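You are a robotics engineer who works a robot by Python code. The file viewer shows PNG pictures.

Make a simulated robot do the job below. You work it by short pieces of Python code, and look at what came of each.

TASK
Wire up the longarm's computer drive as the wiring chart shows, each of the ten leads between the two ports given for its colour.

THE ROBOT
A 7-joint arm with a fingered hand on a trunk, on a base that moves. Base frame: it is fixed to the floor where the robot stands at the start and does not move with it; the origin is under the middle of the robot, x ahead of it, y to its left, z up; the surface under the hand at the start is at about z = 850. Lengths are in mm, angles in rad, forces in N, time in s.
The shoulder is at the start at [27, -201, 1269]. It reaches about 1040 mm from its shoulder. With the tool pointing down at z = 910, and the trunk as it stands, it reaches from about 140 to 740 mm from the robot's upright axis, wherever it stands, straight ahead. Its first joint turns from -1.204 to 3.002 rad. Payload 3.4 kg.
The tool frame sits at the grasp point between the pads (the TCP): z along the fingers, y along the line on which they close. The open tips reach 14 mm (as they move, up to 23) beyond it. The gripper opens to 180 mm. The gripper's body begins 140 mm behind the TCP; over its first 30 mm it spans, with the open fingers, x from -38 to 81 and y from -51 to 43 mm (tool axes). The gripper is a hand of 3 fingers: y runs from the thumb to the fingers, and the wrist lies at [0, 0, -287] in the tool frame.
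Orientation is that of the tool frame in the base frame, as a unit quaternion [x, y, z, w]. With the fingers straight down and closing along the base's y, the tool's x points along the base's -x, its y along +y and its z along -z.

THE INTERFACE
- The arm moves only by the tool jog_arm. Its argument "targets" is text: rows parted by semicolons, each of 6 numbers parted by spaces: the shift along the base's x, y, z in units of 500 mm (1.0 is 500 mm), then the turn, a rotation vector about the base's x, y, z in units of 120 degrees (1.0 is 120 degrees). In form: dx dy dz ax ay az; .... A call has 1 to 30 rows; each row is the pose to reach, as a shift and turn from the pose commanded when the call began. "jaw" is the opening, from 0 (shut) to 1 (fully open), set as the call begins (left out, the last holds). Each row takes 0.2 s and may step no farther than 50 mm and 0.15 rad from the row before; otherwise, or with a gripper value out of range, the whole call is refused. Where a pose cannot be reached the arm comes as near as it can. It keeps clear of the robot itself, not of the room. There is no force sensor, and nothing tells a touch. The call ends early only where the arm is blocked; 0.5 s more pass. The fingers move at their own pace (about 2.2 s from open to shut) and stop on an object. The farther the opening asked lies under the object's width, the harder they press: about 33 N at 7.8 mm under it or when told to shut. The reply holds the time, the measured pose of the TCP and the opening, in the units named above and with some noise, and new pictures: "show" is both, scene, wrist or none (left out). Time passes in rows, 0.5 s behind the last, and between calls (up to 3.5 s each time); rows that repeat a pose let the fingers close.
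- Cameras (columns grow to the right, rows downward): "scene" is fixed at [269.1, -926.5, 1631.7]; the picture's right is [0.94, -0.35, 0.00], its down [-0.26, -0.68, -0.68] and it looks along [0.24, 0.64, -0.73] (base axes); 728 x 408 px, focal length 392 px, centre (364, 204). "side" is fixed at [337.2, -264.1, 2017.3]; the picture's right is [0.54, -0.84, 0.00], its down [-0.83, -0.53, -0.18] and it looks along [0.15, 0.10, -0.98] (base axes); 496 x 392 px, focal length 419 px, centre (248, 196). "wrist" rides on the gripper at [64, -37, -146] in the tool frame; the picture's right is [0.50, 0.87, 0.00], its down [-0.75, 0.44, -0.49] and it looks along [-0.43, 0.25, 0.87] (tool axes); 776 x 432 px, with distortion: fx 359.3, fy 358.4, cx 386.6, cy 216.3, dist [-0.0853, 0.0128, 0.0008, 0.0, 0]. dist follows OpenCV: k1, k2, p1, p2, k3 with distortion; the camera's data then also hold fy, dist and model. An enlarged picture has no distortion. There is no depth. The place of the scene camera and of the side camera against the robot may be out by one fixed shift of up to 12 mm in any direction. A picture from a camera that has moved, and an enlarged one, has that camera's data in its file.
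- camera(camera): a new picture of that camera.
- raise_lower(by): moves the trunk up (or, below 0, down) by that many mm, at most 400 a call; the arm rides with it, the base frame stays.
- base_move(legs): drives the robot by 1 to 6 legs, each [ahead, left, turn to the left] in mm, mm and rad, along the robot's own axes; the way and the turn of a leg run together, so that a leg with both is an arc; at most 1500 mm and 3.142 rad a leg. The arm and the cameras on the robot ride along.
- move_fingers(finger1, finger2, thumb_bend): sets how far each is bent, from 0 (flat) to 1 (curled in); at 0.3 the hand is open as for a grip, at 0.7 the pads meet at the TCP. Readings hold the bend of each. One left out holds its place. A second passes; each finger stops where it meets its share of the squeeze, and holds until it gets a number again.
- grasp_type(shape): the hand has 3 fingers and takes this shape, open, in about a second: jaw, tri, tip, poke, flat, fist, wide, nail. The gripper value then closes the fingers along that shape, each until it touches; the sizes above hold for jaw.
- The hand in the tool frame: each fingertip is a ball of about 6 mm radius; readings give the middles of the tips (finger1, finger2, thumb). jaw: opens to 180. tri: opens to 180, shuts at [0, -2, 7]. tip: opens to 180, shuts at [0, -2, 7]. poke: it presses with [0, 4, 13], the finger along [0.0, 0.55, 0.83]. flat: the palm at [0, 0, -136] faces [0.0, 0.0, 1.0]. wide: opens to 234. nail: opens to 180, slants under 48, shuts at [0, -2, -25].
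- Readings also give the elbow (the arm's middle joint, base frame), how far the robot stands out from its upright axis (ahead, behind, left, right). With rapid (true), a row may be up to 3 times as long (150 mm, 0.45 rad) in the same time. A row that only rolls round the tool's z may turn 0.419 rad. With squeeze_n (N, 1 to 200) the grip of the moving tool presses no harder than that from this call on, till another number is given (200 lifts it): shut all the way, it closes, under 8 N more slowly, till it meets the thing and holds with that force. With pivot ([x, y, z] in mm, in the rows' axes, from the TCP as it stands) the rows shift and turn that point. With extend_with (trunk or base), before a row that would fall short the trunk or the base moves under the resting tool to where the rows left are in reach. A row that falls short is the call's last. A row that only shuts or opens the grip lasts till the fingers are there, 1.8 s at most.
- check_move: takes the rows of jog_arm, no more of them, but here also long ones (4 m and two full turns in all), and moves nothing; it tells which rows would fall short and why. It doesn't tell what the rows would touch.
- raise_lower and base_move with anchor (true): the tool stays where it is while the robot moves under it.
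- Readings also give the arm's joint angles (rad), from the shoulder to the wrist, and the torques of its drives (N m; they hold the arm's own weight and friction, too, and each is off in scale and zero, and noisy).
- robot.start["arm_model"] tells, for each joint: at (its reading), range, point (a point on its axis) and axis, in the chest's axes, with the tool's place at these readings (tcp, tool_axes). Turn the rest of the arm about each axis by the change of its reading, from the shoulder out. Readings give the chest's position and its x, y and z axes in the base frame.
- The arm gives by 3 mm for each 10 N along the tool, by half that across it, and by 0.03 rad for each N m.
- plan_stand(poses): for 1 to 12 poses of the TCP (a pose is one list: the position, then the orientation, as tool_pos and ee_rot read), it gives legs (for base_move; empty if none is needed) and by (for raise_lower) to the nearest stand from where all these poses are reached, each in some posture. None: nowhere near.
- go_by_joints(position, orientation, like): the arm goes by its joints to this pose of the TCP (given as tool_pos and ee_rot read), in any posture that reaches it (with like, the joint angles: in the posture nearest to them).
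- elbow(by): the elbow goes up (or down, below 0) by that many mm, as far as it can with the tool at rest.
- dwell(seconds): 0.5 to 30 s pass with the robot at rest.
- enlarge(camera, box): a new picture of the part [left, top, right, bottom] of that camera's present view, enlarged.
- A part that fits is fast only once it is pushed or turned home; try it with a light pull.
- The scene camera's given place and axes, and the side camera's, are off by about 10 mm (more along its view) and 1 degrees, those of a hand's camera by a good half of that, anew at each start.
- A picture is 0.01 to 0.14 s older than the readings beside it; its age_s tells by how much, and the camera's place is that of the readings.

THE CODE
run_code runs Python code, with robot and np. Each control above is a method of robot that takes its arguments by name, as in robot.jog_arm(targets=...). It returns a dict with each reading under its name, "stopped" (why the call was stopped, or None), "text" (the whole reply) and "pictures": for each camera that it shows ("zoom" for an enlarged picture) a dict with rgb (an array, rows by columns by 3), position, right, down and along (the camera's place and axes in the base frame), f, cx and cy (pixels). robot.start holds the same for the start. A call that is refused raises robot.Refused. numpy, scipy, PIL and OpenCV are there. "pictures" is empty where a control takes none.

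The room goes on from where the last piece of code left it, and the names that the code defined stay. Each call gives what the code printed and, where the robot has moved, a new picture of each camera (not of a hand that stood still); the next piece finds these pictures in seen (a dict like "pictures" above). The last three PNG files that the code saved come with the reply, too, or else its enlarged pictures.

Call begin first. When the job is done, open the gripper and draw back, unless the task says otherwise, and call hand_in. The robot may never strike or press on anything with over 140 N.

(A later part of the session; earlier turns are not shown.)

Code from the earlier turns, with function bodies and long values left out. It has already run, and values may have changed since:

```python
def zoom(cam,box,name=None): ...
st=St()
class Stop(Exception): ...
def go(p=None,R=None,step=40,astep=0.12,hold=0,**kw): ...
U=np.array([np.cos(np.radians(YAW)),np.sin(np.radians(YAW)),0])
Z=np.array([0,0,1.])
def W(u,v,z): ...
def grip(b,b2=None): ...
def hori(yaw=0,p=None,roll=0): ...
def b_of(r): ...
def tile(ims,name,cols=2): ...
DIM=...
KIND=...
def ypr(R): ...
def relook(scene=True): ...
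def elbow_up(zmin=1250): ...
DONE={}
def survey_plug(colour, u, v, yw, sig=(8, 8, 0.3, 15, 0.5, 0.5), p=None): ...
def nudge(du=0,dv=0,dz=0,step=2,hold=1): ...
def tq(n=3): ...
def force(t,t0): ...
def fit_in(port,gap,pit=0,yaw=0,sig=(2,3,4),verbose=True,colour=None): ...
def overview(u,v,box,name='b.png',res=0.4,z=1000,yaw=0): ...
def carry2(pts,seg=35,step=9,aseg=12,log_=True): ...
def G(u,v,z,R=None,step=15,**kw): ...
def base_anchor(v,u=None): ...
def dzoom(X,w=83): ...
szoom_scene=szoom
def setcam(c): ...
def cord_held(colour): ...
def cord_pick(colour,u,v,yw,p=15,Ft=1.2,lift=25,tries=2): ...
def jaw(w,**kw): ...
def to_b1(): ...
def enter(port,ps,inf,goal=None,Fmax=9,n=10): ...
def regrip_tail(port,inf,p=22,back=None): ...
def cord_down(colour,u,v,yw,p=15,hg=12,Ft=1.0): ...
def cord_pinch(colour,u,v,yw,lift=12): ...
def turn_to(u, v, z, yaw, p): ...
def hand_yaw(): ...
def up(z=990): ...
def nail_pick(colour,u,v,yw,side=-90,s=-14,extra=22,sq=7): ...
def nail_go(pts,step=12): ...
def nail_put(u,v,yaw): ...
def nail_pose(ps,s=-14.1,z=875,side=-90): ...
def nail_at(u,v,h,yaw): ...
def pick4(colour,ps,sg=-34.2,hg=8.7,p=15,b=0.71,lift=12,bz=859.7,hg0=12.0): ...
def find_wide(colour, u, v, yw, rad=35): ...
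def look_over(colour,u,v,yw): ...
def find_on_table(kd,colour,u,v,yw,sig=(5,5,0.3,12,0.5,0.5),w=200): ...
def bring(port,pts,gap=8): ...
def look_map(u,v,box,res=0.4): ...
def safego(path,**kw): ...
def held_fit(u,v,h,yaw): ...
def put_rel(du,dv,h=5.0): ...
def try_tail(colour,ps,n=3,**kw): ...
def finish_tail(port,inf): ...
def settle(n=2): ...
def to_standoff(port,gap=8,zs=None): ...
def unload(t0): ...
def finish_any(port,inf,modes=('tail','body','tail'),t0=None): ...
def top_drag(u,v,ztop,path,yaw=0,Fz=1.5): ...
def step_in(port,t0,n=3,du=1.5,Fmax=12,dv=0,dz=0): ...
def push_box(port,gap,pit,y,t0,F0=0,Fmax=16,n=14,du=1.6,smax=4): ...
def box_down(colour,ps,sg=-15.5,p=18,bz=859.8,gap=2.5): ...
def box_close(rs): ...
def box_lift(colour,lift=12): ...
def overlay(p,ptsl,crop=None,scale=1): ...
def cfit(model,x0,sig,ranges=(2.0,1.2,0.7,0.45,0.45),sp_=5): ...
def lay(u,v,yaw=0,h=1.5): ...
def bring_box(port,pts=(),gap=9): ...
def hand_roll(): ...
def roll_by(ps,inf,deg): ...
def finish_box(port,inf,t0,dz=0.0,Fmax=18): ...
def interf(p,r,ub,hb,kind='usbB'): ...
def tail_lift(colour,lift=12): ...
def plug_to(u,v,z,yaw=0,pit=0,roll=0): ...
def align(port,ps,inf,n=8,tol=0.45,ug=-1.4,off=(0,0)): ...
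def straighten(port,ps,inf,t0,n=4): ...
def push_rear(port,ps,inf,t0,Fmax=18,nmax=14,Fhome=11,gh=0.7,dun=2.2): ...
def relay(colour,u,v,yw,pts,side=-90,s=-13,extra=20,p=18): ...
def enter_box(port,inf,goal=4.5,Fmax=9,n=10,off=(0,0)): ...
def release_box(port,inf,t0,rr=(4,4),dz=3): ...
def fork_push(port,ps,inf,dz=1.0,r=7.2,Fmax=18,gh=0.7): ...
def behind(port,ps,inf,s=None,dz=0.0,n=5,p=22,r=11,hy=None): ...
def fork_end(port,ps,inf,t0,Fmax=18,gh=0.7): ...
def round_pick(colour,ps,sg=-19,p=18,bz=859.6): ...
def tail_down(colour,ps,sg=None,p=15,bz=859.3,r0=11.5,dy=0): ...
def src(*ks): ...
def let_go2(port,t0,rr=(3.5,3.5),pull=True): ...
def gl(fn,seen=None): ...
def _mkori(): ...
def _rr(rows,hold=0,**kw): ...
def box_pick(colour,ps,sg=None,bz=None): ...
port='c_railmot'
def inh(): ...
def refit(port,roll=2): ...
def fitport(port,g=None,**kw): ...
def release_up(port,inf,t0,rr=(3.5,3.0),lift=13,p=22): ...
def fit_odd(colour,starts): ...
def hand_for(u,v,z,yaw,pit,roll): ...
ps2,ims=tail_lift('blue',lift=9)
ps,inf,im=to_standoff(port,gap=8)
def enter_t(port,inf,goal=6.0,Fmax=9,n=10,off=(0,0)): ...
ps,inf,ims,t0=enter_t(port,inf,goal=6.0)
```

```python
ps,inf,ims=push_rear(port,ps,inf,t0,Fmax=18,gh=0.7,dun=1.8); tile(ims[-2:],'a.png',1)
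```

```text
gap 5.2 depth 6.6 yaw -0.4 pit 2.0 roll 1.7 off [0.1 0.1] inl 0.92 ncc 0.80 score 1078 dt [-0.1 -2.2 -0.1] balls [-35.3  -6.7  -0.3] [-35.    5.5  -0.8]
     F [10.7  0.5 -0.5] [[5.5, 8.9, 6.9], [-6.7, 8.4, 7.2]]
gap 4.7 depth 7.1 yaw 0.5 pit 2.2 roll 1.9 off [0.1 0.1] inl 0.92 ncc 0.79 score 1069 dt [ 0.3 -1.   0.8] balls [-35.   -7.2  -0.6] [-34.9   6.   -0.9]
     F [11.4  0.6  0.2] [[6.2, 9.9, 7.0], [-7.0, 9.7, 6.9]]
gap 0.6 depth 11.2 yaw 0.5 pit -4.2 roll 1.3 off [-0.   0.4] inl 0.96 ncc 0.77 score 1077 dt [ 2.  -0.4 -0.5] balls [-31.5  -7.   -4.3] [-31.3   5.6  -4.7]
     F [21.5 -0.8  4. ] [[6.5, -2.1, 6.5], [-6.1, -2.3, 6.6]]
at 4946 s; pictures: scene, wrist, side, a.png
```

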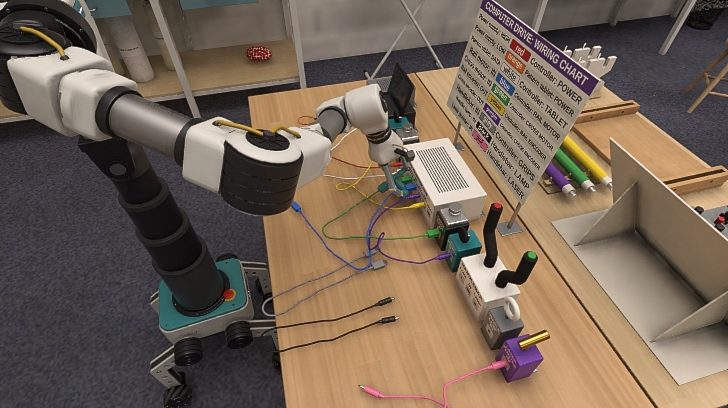

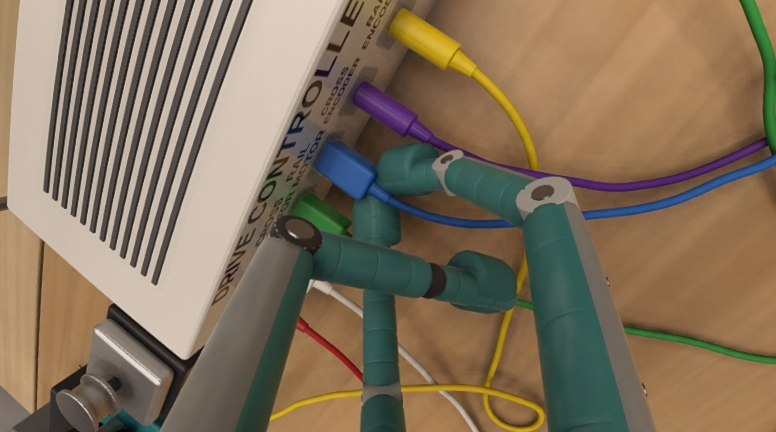

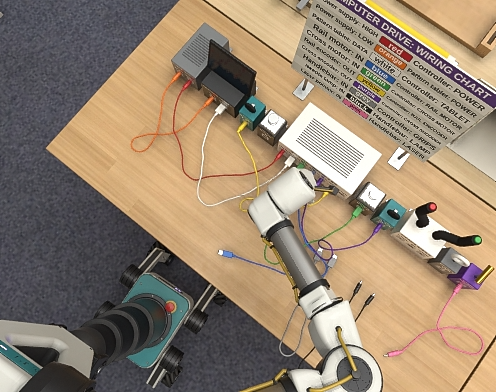

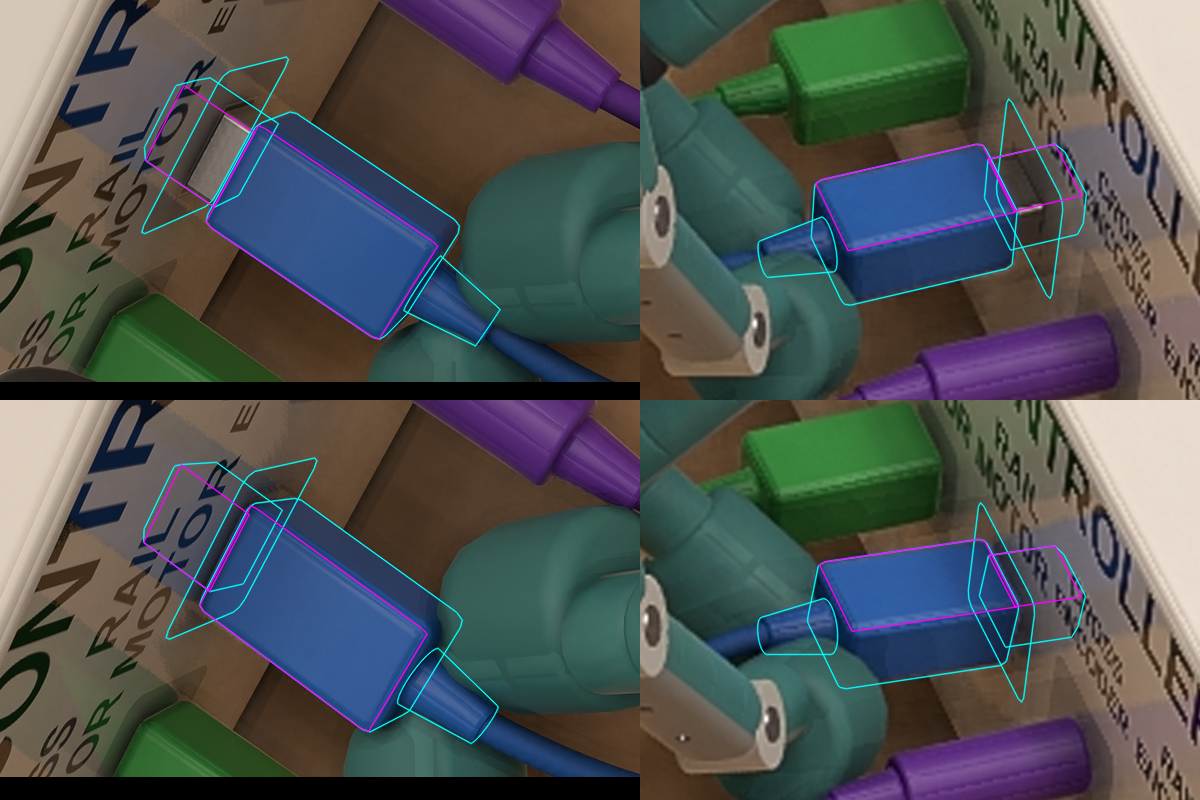

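```python
def rear_off(port,t0):
    unload(t0); print(force(tq(2),t0).round(1),st.last['fingertips'][:2])
    grip(b_of(8.5)); grip(b_of(12)); nudge(-3,0,0,hold=0); go(st.p+Z*16-U*3,step=4); grip(b_of(20)); go(st.p-U*5+Z*8,hori(0,22),step=6,hold=1)
    ps,inf,im=fit_in(port,0.3,0,0,sig=(1.5,1.5,1.5)); st.inf=inf
    return ps,inf,im
nudge(-3,0,-1.2,step=2,hold=0)
ps,inf,im=rear_off(port,t0)
o=[im]
for k in ('c_crossmot','c_crossenc'):
    _,i_,im_=fit_in(k,0.3,0,0,sig=(1.5,1.5,1.5),colour=DONE[k]); o.append(im_)
tile(o,'a.png',1)
```

```text
[ 4.3 -0.6  7.6] [[5.6, -14.1, 3.8], [-7.5, -13.4, 3.8]]
gap 1.3 depth 10.6 yaw 0.8 pit -1.8 roll 1.0 off [-0.2  0.2] inl 0.91 ncc 0.78 score 1130 dt [ 0.5 -0.2  0.8] balls [-64.5 -19.2  18.7] [-64.2  19.   17.8]
gap 0.5 depth 11.3 yaw -0.0 pit 0.1 roll 1.6 off [-0.1  0.1] inl 0.90 ncc 0.72 score 1116 dt [ 0.6 -0.3  0.7] balls [-64.1 -53.   22. ] [-64.4 -14.9  20.7]
gap 0.1 depth 13.6 yaw 1.2 pit 0.5 roll 0.0 off [-0.2 -0.1] inl 0.88 ncc 0.71 score 734 dt [ 0.3 -0.2  0.9] balls [-64.5  13.8  21.4] [-64.   52.   21.1]
at 4960 s; pictures: scene, wrist, side, a.png
```

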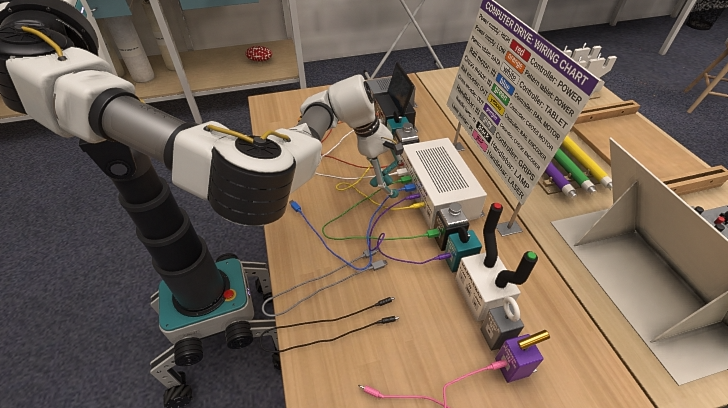

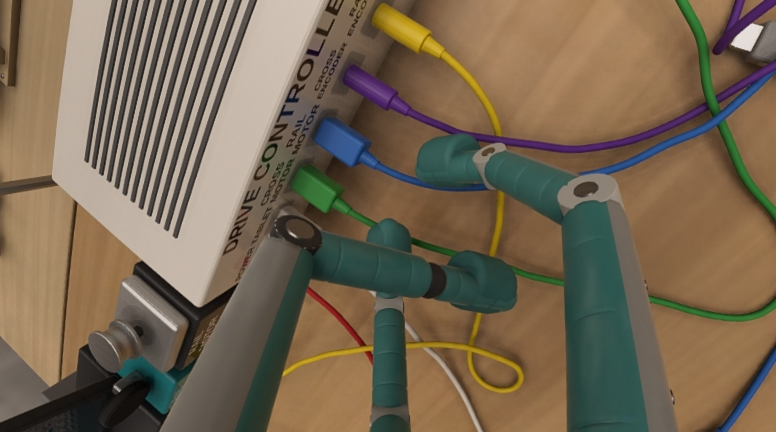

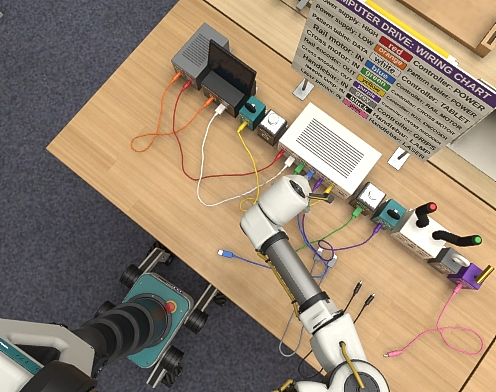

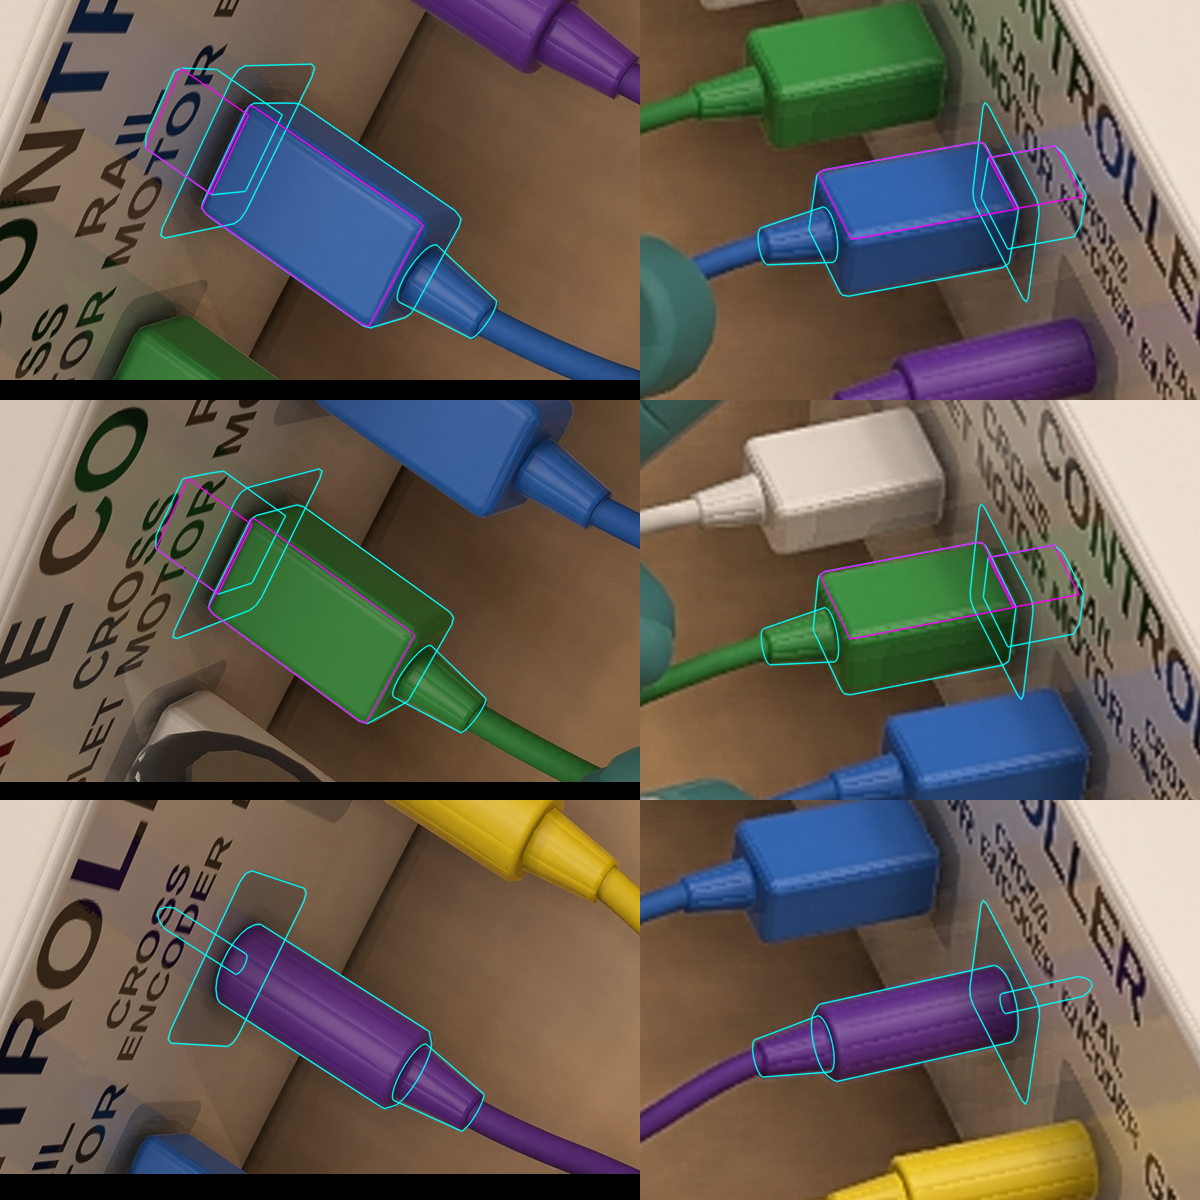

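```python
grip(b_of(11))
ps,inf,im=fit_in(port,1.3,-1,0,sig=(1.5,1.5,1.5))
ps,inf=fork_push(port,ps,inf,dz=0.3,r=7.6,Fmax=17,gh=0.7)
```

```text
gap 1.3 depth 10.6 yaw 0.8 pit -2.0 roll 1.1 off [-0.1  0.1] inl 0.90 ncc 0.76 score 1116 dt [ 0.4 -0.1  0.7] balls [-58.4 -10.   21.9] [-59.2   9.1  20.7]
gap 1.5 depth 10.3 yaw 0.9 pit -2.0 roll 1.6 off [-0.2  0.2] inl 0.89 ncc 0.78 score 1099 dt [ 1.8 -1.9  0.2] balls [-37.3 -10.    1.9] [-38.1   9.1   0.7]
gap 1.6 depth 10.2 yaw 1.0 pit -2.1 roll 1.6 off [-0.3  0.2] inl 0.89 ncc 0.74 score 1109 dt [ 1.3 -0.2 -0.6] balls [-35.9 -10.    0.8] [-36.8   9.   -0.5]
gap 1.5 depth 10.4 yaw 1.0 pit -1.9 roll 1.6 off [-0.2  0.2] inl 0.91 ncc 0.76 score 1116 dt [ 1.8 -0.5  0.4] balls [-36.7  -8.8  -0.8] [-36.2   9.3  -2.2]
gap 1.5 depth 10.4 yaw 1.0 pit -1.8 roll 1.6 off [-0.2  0.2] inl 0.90 ncc 0.76 score 1105 dt [0.6 0.1 0.3] balls [-36.2  -9.8   0.1] [-37.    9.1  -0.9]
  closed [[7.7, 4.3, 7.8], [-7.8, 3.5, 6.7]] [1.2 0.6 0.7]
gap 1.4 depth 10.5 yaw 0.1 pit -1.8 roll 1.5 off [-0.   0.1] inl 0.94 ncc 0.78 score 1079 dt [-0.5 -0.2  0.4] balls [-35.8  -7.3   0.3] [-35.4   7.3   0.2]
gap 1.5 depth 10.4 yaw -0.1 pit -2.1 roll 1.6 off [-0.1  0.3] inl 0.92 ncc 0.78 score 1080 dt [ 1.1 -0.2  0.8] balls [-35.3  -8.4   1. ] [-36.    7.7  -0.5]
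     F [2.3 0.9 1.4] [[7.6, 4.4, 6.5], [-8.5, 5.3, 7.3]]
gap 1.5 depth 10.4 yaw -0.4 pit -2.1 roll 1.7 off [-0.1  0.3] inl 0.91 ncc 0.78 score 1088 dt [ 1.3 -0.1  0.5] balls [-34.5  -8.6   1.2] [-35.3   7.5  -0.3]
     F [ 4.7  0.9 -1.3] [[7.6, 4.4, 6.5], [-8.5, 5.3, 7.3]]
gap 1.4 depth 10.5 yaw -2.0 pit -1.5 roll 1.3 off [0.  0.3] inl 0.96 ncc 0.79 score 1094 dt [ 1.1 -0.8  0.1] balls [-34.   -8.2   0. ] [-33.6   8.2  -0.7]
     F [ 4.2  1.  -1. ] [[7.1, 6.2, 6.4], [-9.3, 5.3, 7.2]]
gap 0.9 depth 10.9 yaw 2.7 pit -0.4 roll 1.0 off [-0.4  0. ] inl 0.96 ncc 0.78 score 1067 dt [0.8 0.3 0. ] balls [-31.6  -8.9  -0.7] [-30.4   8.   -1.1]
     F [ 9.  -0.2  0.1] [[10.1, 2.8, 7.4], [-6.9, 2.2, 7.7]]
gap 0.7 depth 11.2 yaw 2.1 pit 0.0 roll 0.5 off [-0.3  0. ] inl 0.95 ncc 0.78 score 1084 dt [ 0.2  0.7 -0. ] balls [-31.3  -9.   -0.4] [-30.2   7.9  -0.6]
     F [10.8  0.2 -0.1] [[10.1, 2.8, 7.4], [-6.9, 2.2, 7.7]]
gap 0.5 depth 11.3 yaw 0.3 pit 0.4 roll 0.5 off [-0.1  0.1] inl 0.96 ncc 0.78 score 1097 dt [ 0.9 -0.6  0.1] balls [-30.8  -9.9  -1. ] [-31.9   8.2  -0.8]
     F [ 7.6  0.9 -0.6] [[9.9, 6.3, 8.6], [-8.2, 7.1, 7.9]]
gap 0.4 depth 11.5 yaw -0.3 pit 0.3 roll 0.5 off [-0.   0.1] inl 0.94 ncc 0.78 score 1086 dt [ 0.8 -0.1 -0.2] balls [-31.6  -7.9  -1.4] [-30.8   7.6  -1.6]
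     F [13.1  1.6 -0.9] [[6.9, 4.7, 7.0], [-8.5, 3.8, 7.4]]
gap 0.6 depth 11.2 yaw -0.5 pit -1.6 roll 0.7 off [0.1 0.1] inl 0.89 ncc 0.78 score 1104 dt [ 1.9 -0.3  0.7] balls [-54.7 -20.5  17.8] [-54.8  18.7  16.8]
at 4990 s; pictures: scene, wrist, side, a.png
```

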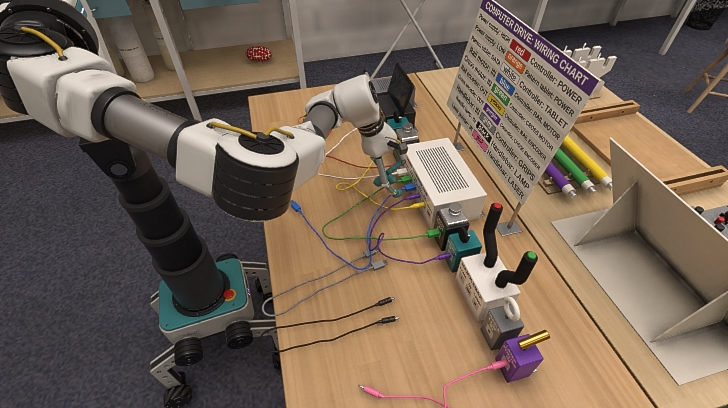

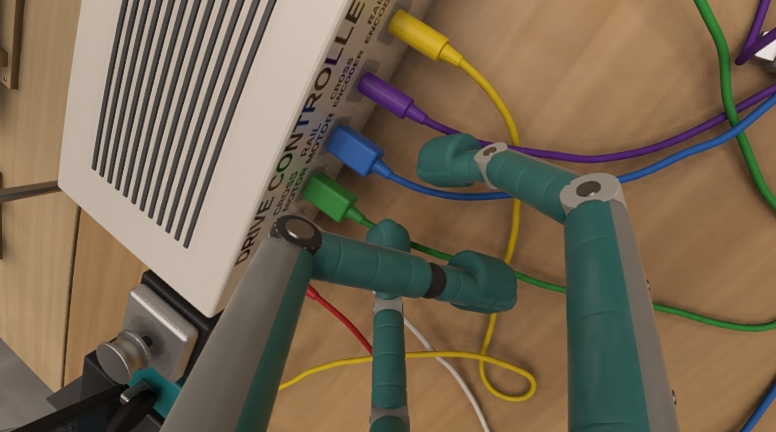

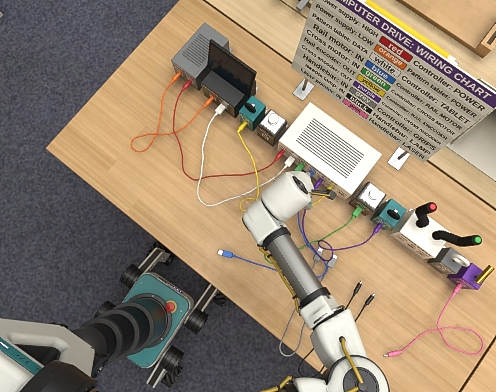

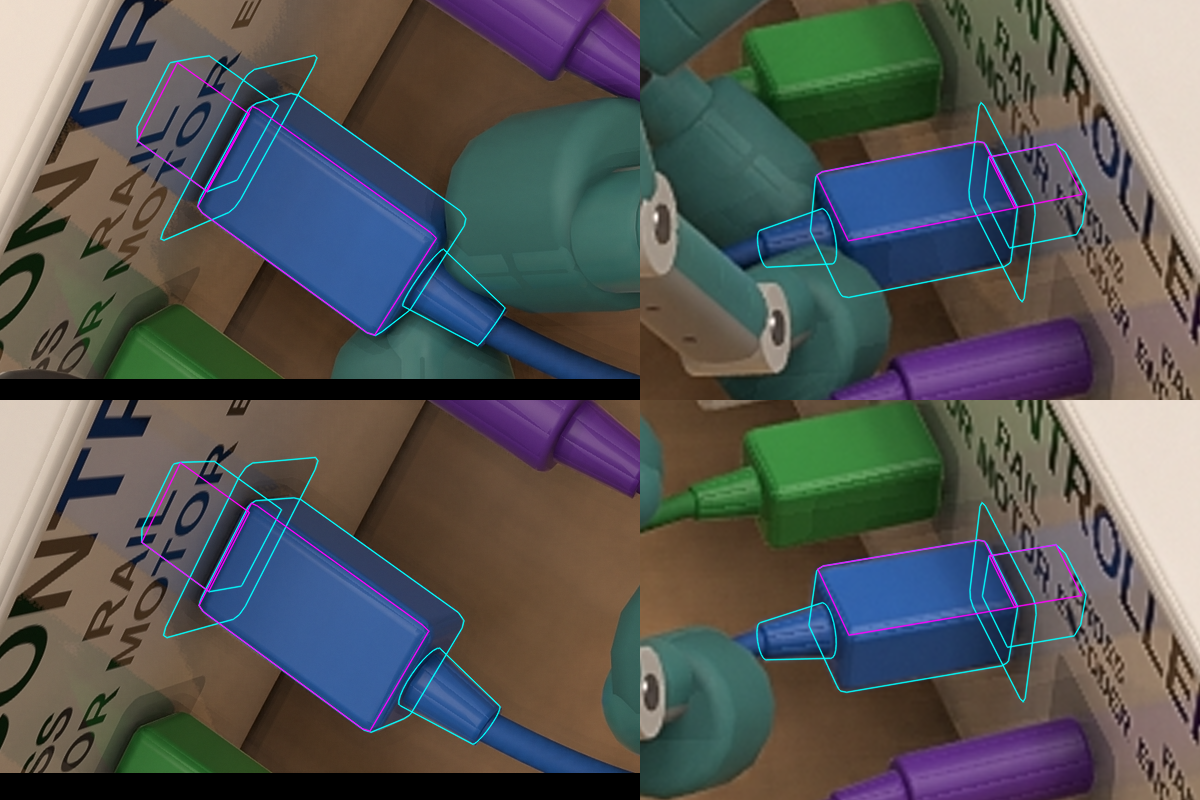

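```python
def rear_off(port,t0):
    for k in range(5):
        F=force(tq(2),t0)
        if F[0]<6: break
        nudge(-float(np.clip(F[0]*0.35,1.5,4)),0,0,step=2.5,hold=0)
    print(F.round(1),st.last['fingertips'][:2])
    grip(b_of(9)); grip(b_of(13.5)); nudge(-5,0,0,hold=0); go(st.p+Z*16-U*3,step=4); grip(b_of(20)); go(st.p-U*5+Z*8,hori(0,22),step=6,hold=1)
    ps,inf,im=fit_in(port,0.3,0,0,sig=(1.5,1.5,1.5)); st.inf=inf
    return ps,inf,im
go(st.p+Z*50-U*30,step=15); G(-200,-260,1030,hori(0,15),step=25)
base_anchor(-60,-750); elbow_up(1300)
overview(-240,-290,(0,-420,-60,-520),'b.png',res=0.5,z=1070)
```

```text
[-200. -261. 1033.] elbow [209.1, -552.0, 1328.2] j [ 1.57  1.07 -1.7   2.41  1.2  -1.46 -1.67] [[20.0, 11.2, 7.2], [-19.2, 11.2, 7.8]] None
base None (array([-746.72,  -63.26]), -0.003) tool [-198. -261. 1033.] [159.8, -519.5, 1328.8]
at 5000 s; pictures: scene, wrist, side, b.png
```

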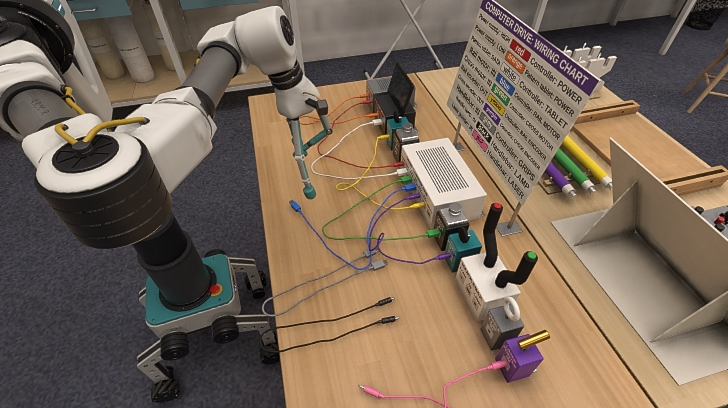

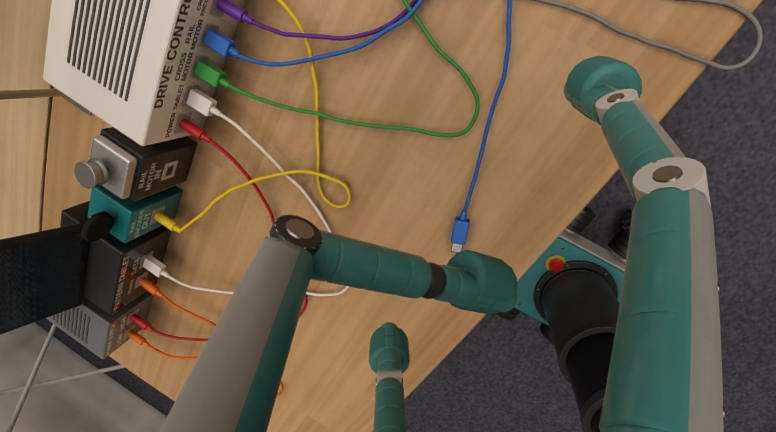

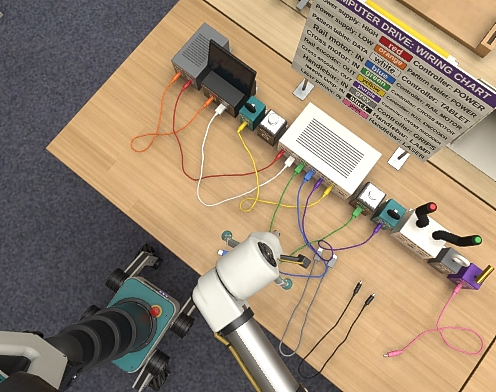

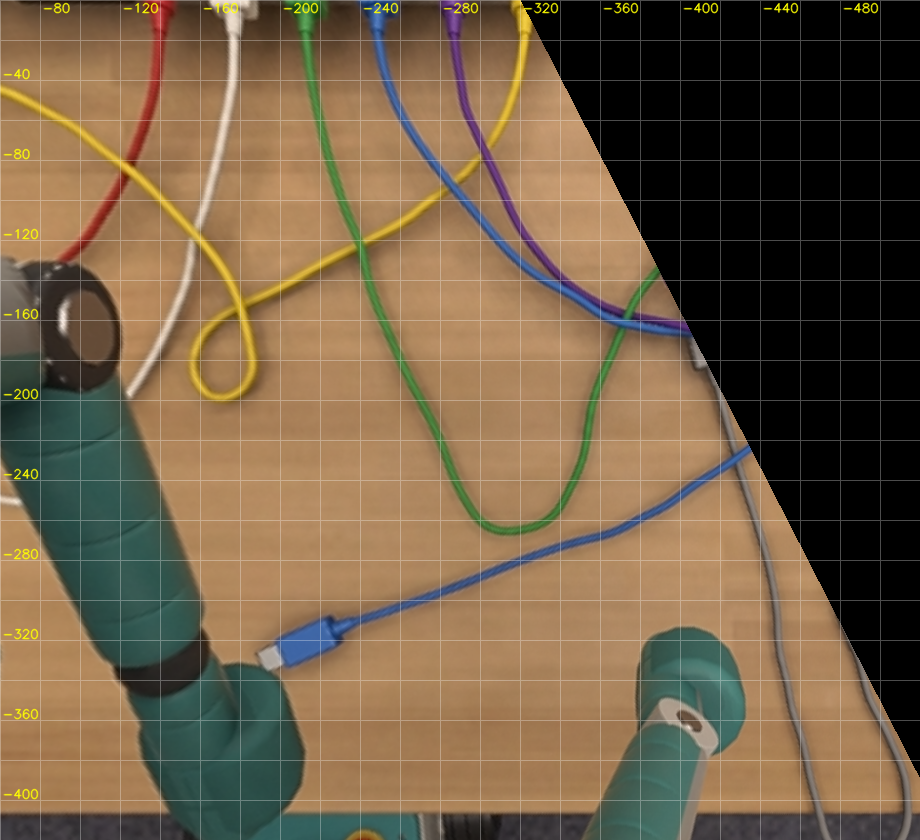

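```python
ok=nail_pick('blue',-326,-200,113,side=-90,s=-13,extra=18); print(ok)
if ok:
    i0_=st.dbg[-1]
    nail_go([(-328,-120,22,100),(-325,-40,25,92)],step=10); i1_=dzoom(W(-200,-260,855),260)
    base_anchor(60,-740); elbow_up(1280)
    nail_go([(-320,40,25,85)],step=10); i2_=szoom_scene(W(-200,-260,855),300)
    tile([i0_,i1_,i2_],'a.png',2)
```

```text
blue at [-326.7 -205.   857. ] yaw 113.8 inl 0.80 score 467
nail down 857.1 [ 0.1 -0.8 -3.1] shut [[13.0, 8.4, -25.9], [-12.0, 7.4, -26.1], [-0.1, -16.0, -26.5]] lifted [[11.6, 7.5, -25.9], [-11.0, 7.8, -26.7], [0.2, -16.5, -25.0]] 18.9
True
[-327.  -53.  858.] 18.9 [ 1.24  0.56 -1.77  2.13  1.13 -1.41 -1.46]
base None (array([-743.23,   53.76]), -0.005) tool [-328.  -57.  857.] [221.2, -349.5, 1244.1]
elbow 1244.1 -> [253.4, -332.6, 1309.2]
[-325.   30.  860.] 17.5 [ 1.51  0.6  -2.08  2.2   1.18 -1.18 -1.26]
at 5036 s; pictures: scene, wrist, side, a.png
```

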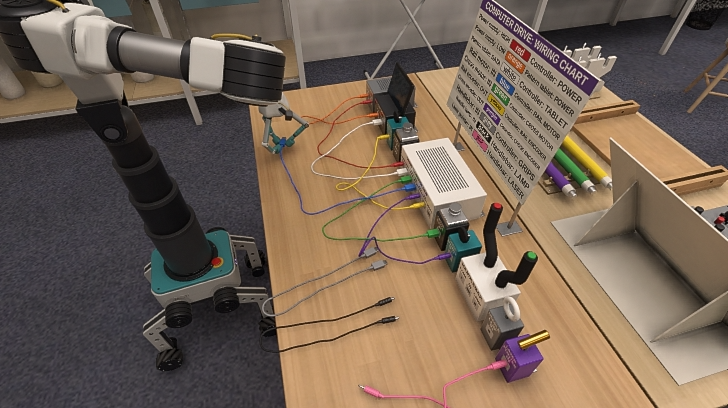

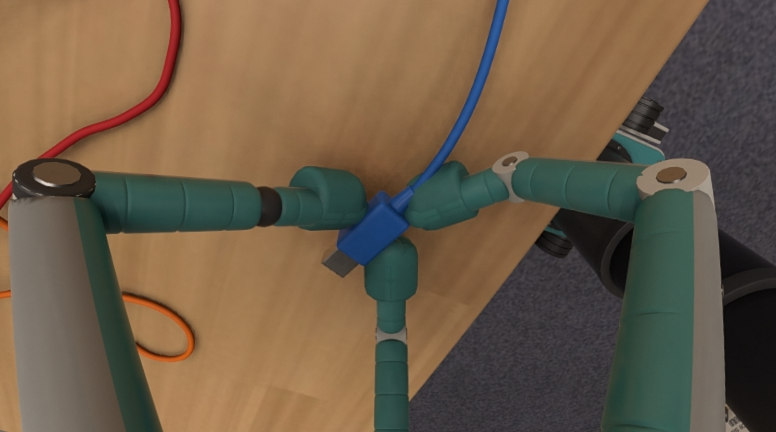

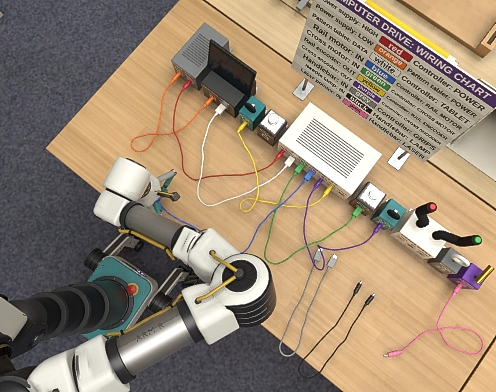

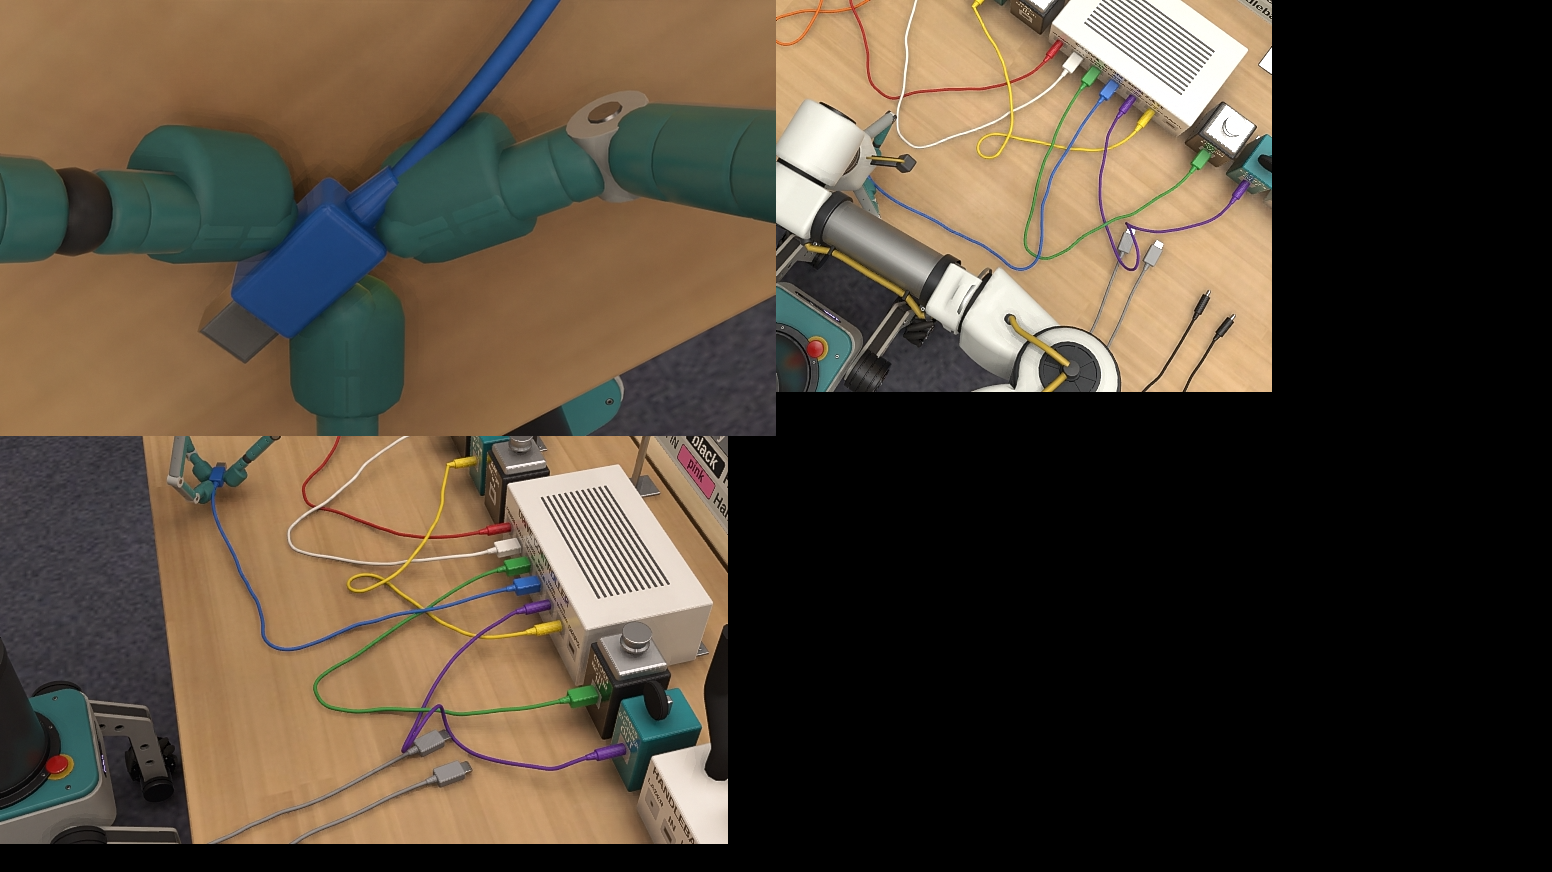

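```python
nail_go([(-290,35,70,75),(-210,10,85,58),(-130,-5,65,48),(-92,-12,28,45)],step=10)
i1_=robot.camera(camera='wrist')['pictures']['wrist']; i2_=szoom_scene(W(-170,-130,855),260); tile([i1_,i2_],'a.png',2)
```

```text
[-104.  -17.  860.] 17.5 [ 1.47  0.5  -1.92  1.49  1.5  -1.17 -1.24]
at 5042 s; pictures: scene, wrist, side, a.png
```

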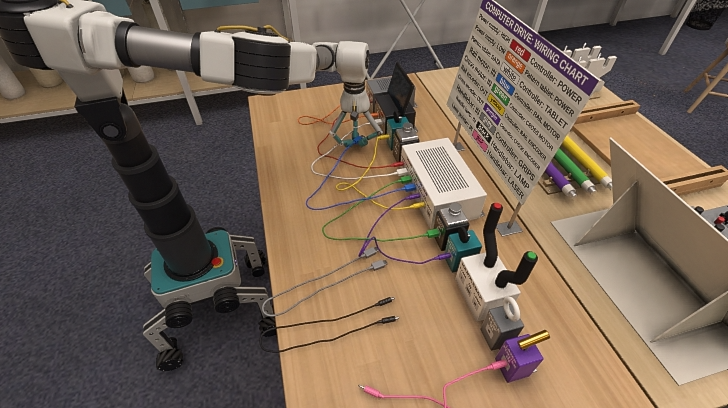

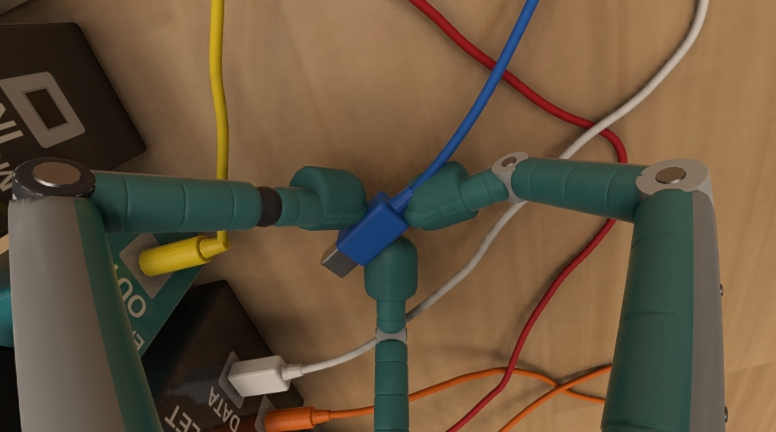

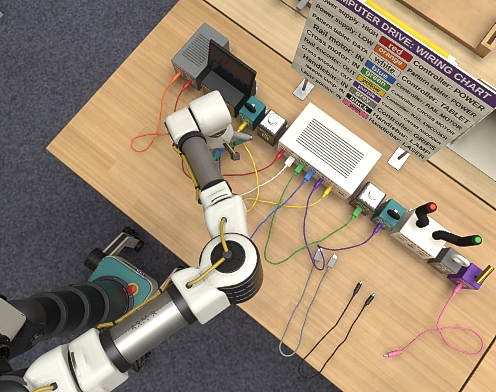

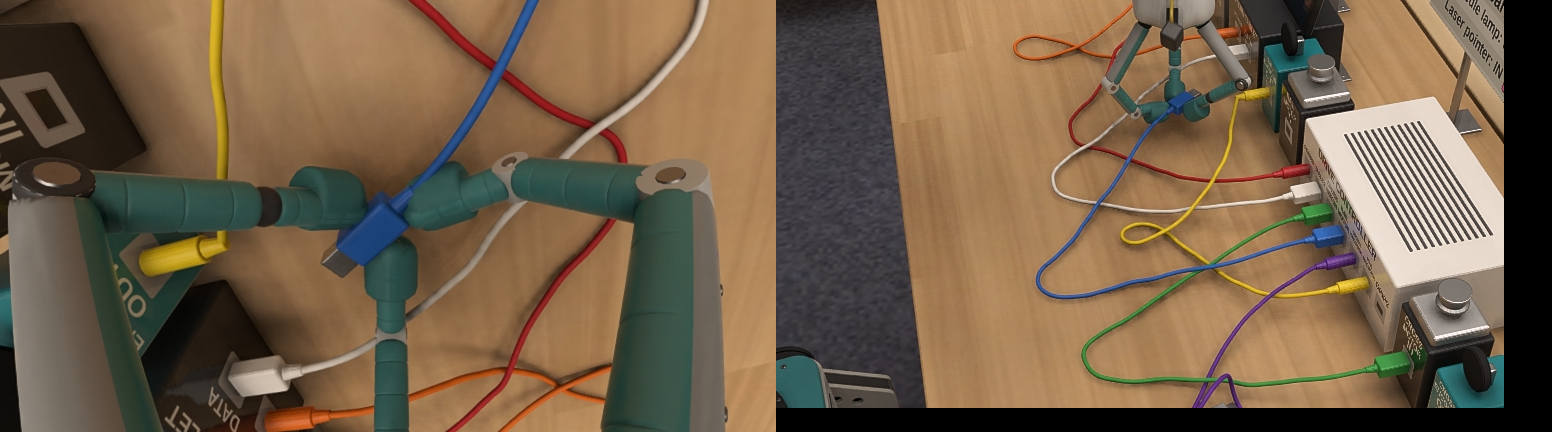

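```python
nail_put(-104,-22,48); i1_=zoom('wrist',[200,30,580,300])
go(st.p+Z*60-U*25,step=15); up(1000); to_b1(); turn_to(-140,-50,990,30,16)
base_anchor(50,-700); elbow_up(1300)
turn_to(-125,-45,960,35,16)
u,v,yw=look_over('blue',-104,-22,38); ps,top=survey_plug('blue',u,v,yw,sig=(4,4,.3,8,.5,.5),p=16); tile([i1_,top],'a.png',2)
print(st.last['joint angles'],st.last['elbow'])
```

```text
[[36.8, 22.1, 8.2], [-37.2, 21.8, 7.6], [-0.1, 52.9, -38.3]]
base None (array([-700.04,   52.04]), -0.002) tool [-140.  -49.  990.] [274.1, -366.5, 1350.0]
blobs [[6.0, -100.0, -18.0, 41.0]]
blue at [-100.2  -18.5  856.6] yaw 39.8 inl 0.84 score 546
  blocked area left/right mm2 [0.0, 0.0]
[1.541, 0.845, -1.974, 1.998, 1.169, -0.97, -2.471] [289.0, -348.5, 1315.5]
at 5067 s; pictures: scene, wrist, side, a.png
```

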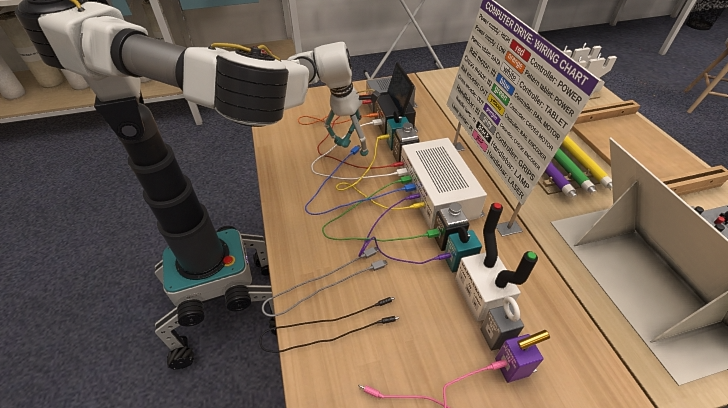

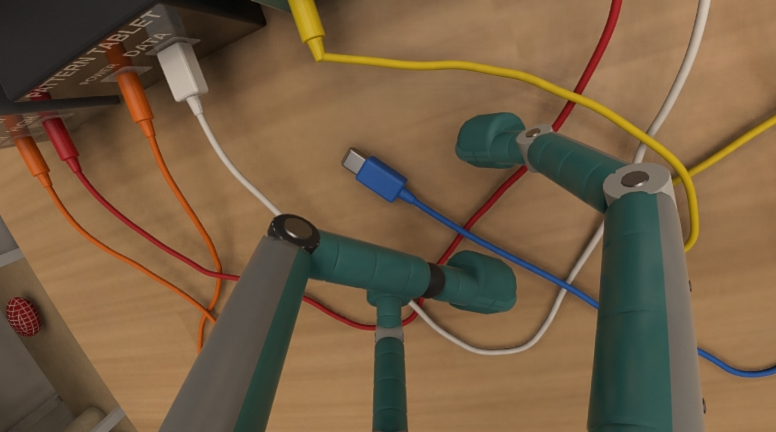

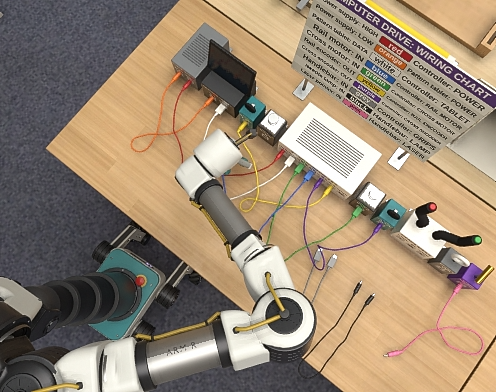

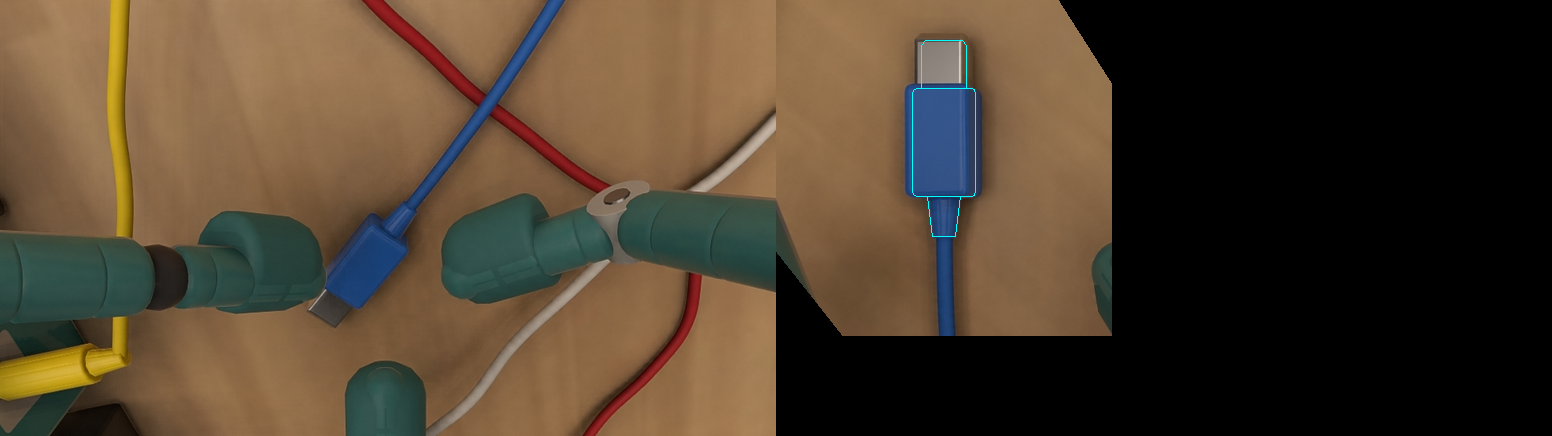

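```python
port='railmot'
def tail_pick(colour,ps,sg=-32.5,bz=859.5,lift=9,p=16):
    ps=tail_down(colour,ps,p=p,sg=sg,bz=bz)
    for k in range(3):
        grip(b_of(9)); f=st.last['fingertips'][:2]; print('  first',f)
        if abs(f[0][0]+f[1][0])<2.4 and abs(f[0][1]-f[1][1])<2.2 and max(f[0][0],-f[1][0])<10.8: break
        grip(b_of(12)); go(st.p+Z*0.8,step=1,hold=1)
    grip(0.71); print(st.last['fingertips'][:2]); ps2,ims=tail_lift(colour,lift=lift); tile(st.dbg+ims,'a.png',2)
    if ps2 is None: raise Stop('no pinch')
    return ps2
ps=tail_pick('blue',ps)
```

```text
blue at [-99.4 -18.5 856.1] yaw 40.0 inl 0.79 score 547
blue at [-99.9 -17.4 856.6] yaw 40.1 inl 0.81 score 556
  balls [[-35.5, -10.7, 1.1], [-34.9, 12.4, 1.4]] mid [-35.2   0.8   1.3] bz 859.2
  first [[9.3, 6.1, 6.6], [-9.8, 5.4, 6.8]]
[[5.2, 0.8, 6.3], [-3.6, 1.0, 5.9]]
plug [-94.4 -15.6 860.5] ypr [39.4 -5.9  0.2] inl 0.76 balls [-36.7  -4.7   5.2] [-36.6   5.6   6. ]
frac 0.90 relyaw -0.5 [[4.8, 3.8, 6.2], [-5.5, 3.3, 5.4]]
still on the table
Traceback (most recent call last):
  File "code413", line 11, in <module>
    ps=tail_pick('blue',ps)
  File "code413", line 9, in tail_pick
    if ps2 is None: raise Stop('no pinch')
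                    ^^^^^^^^^^^^^^^^^^^^^^
Stop: no pinch
at 5082 s; pictures: scene, wrist, side, a.png
```

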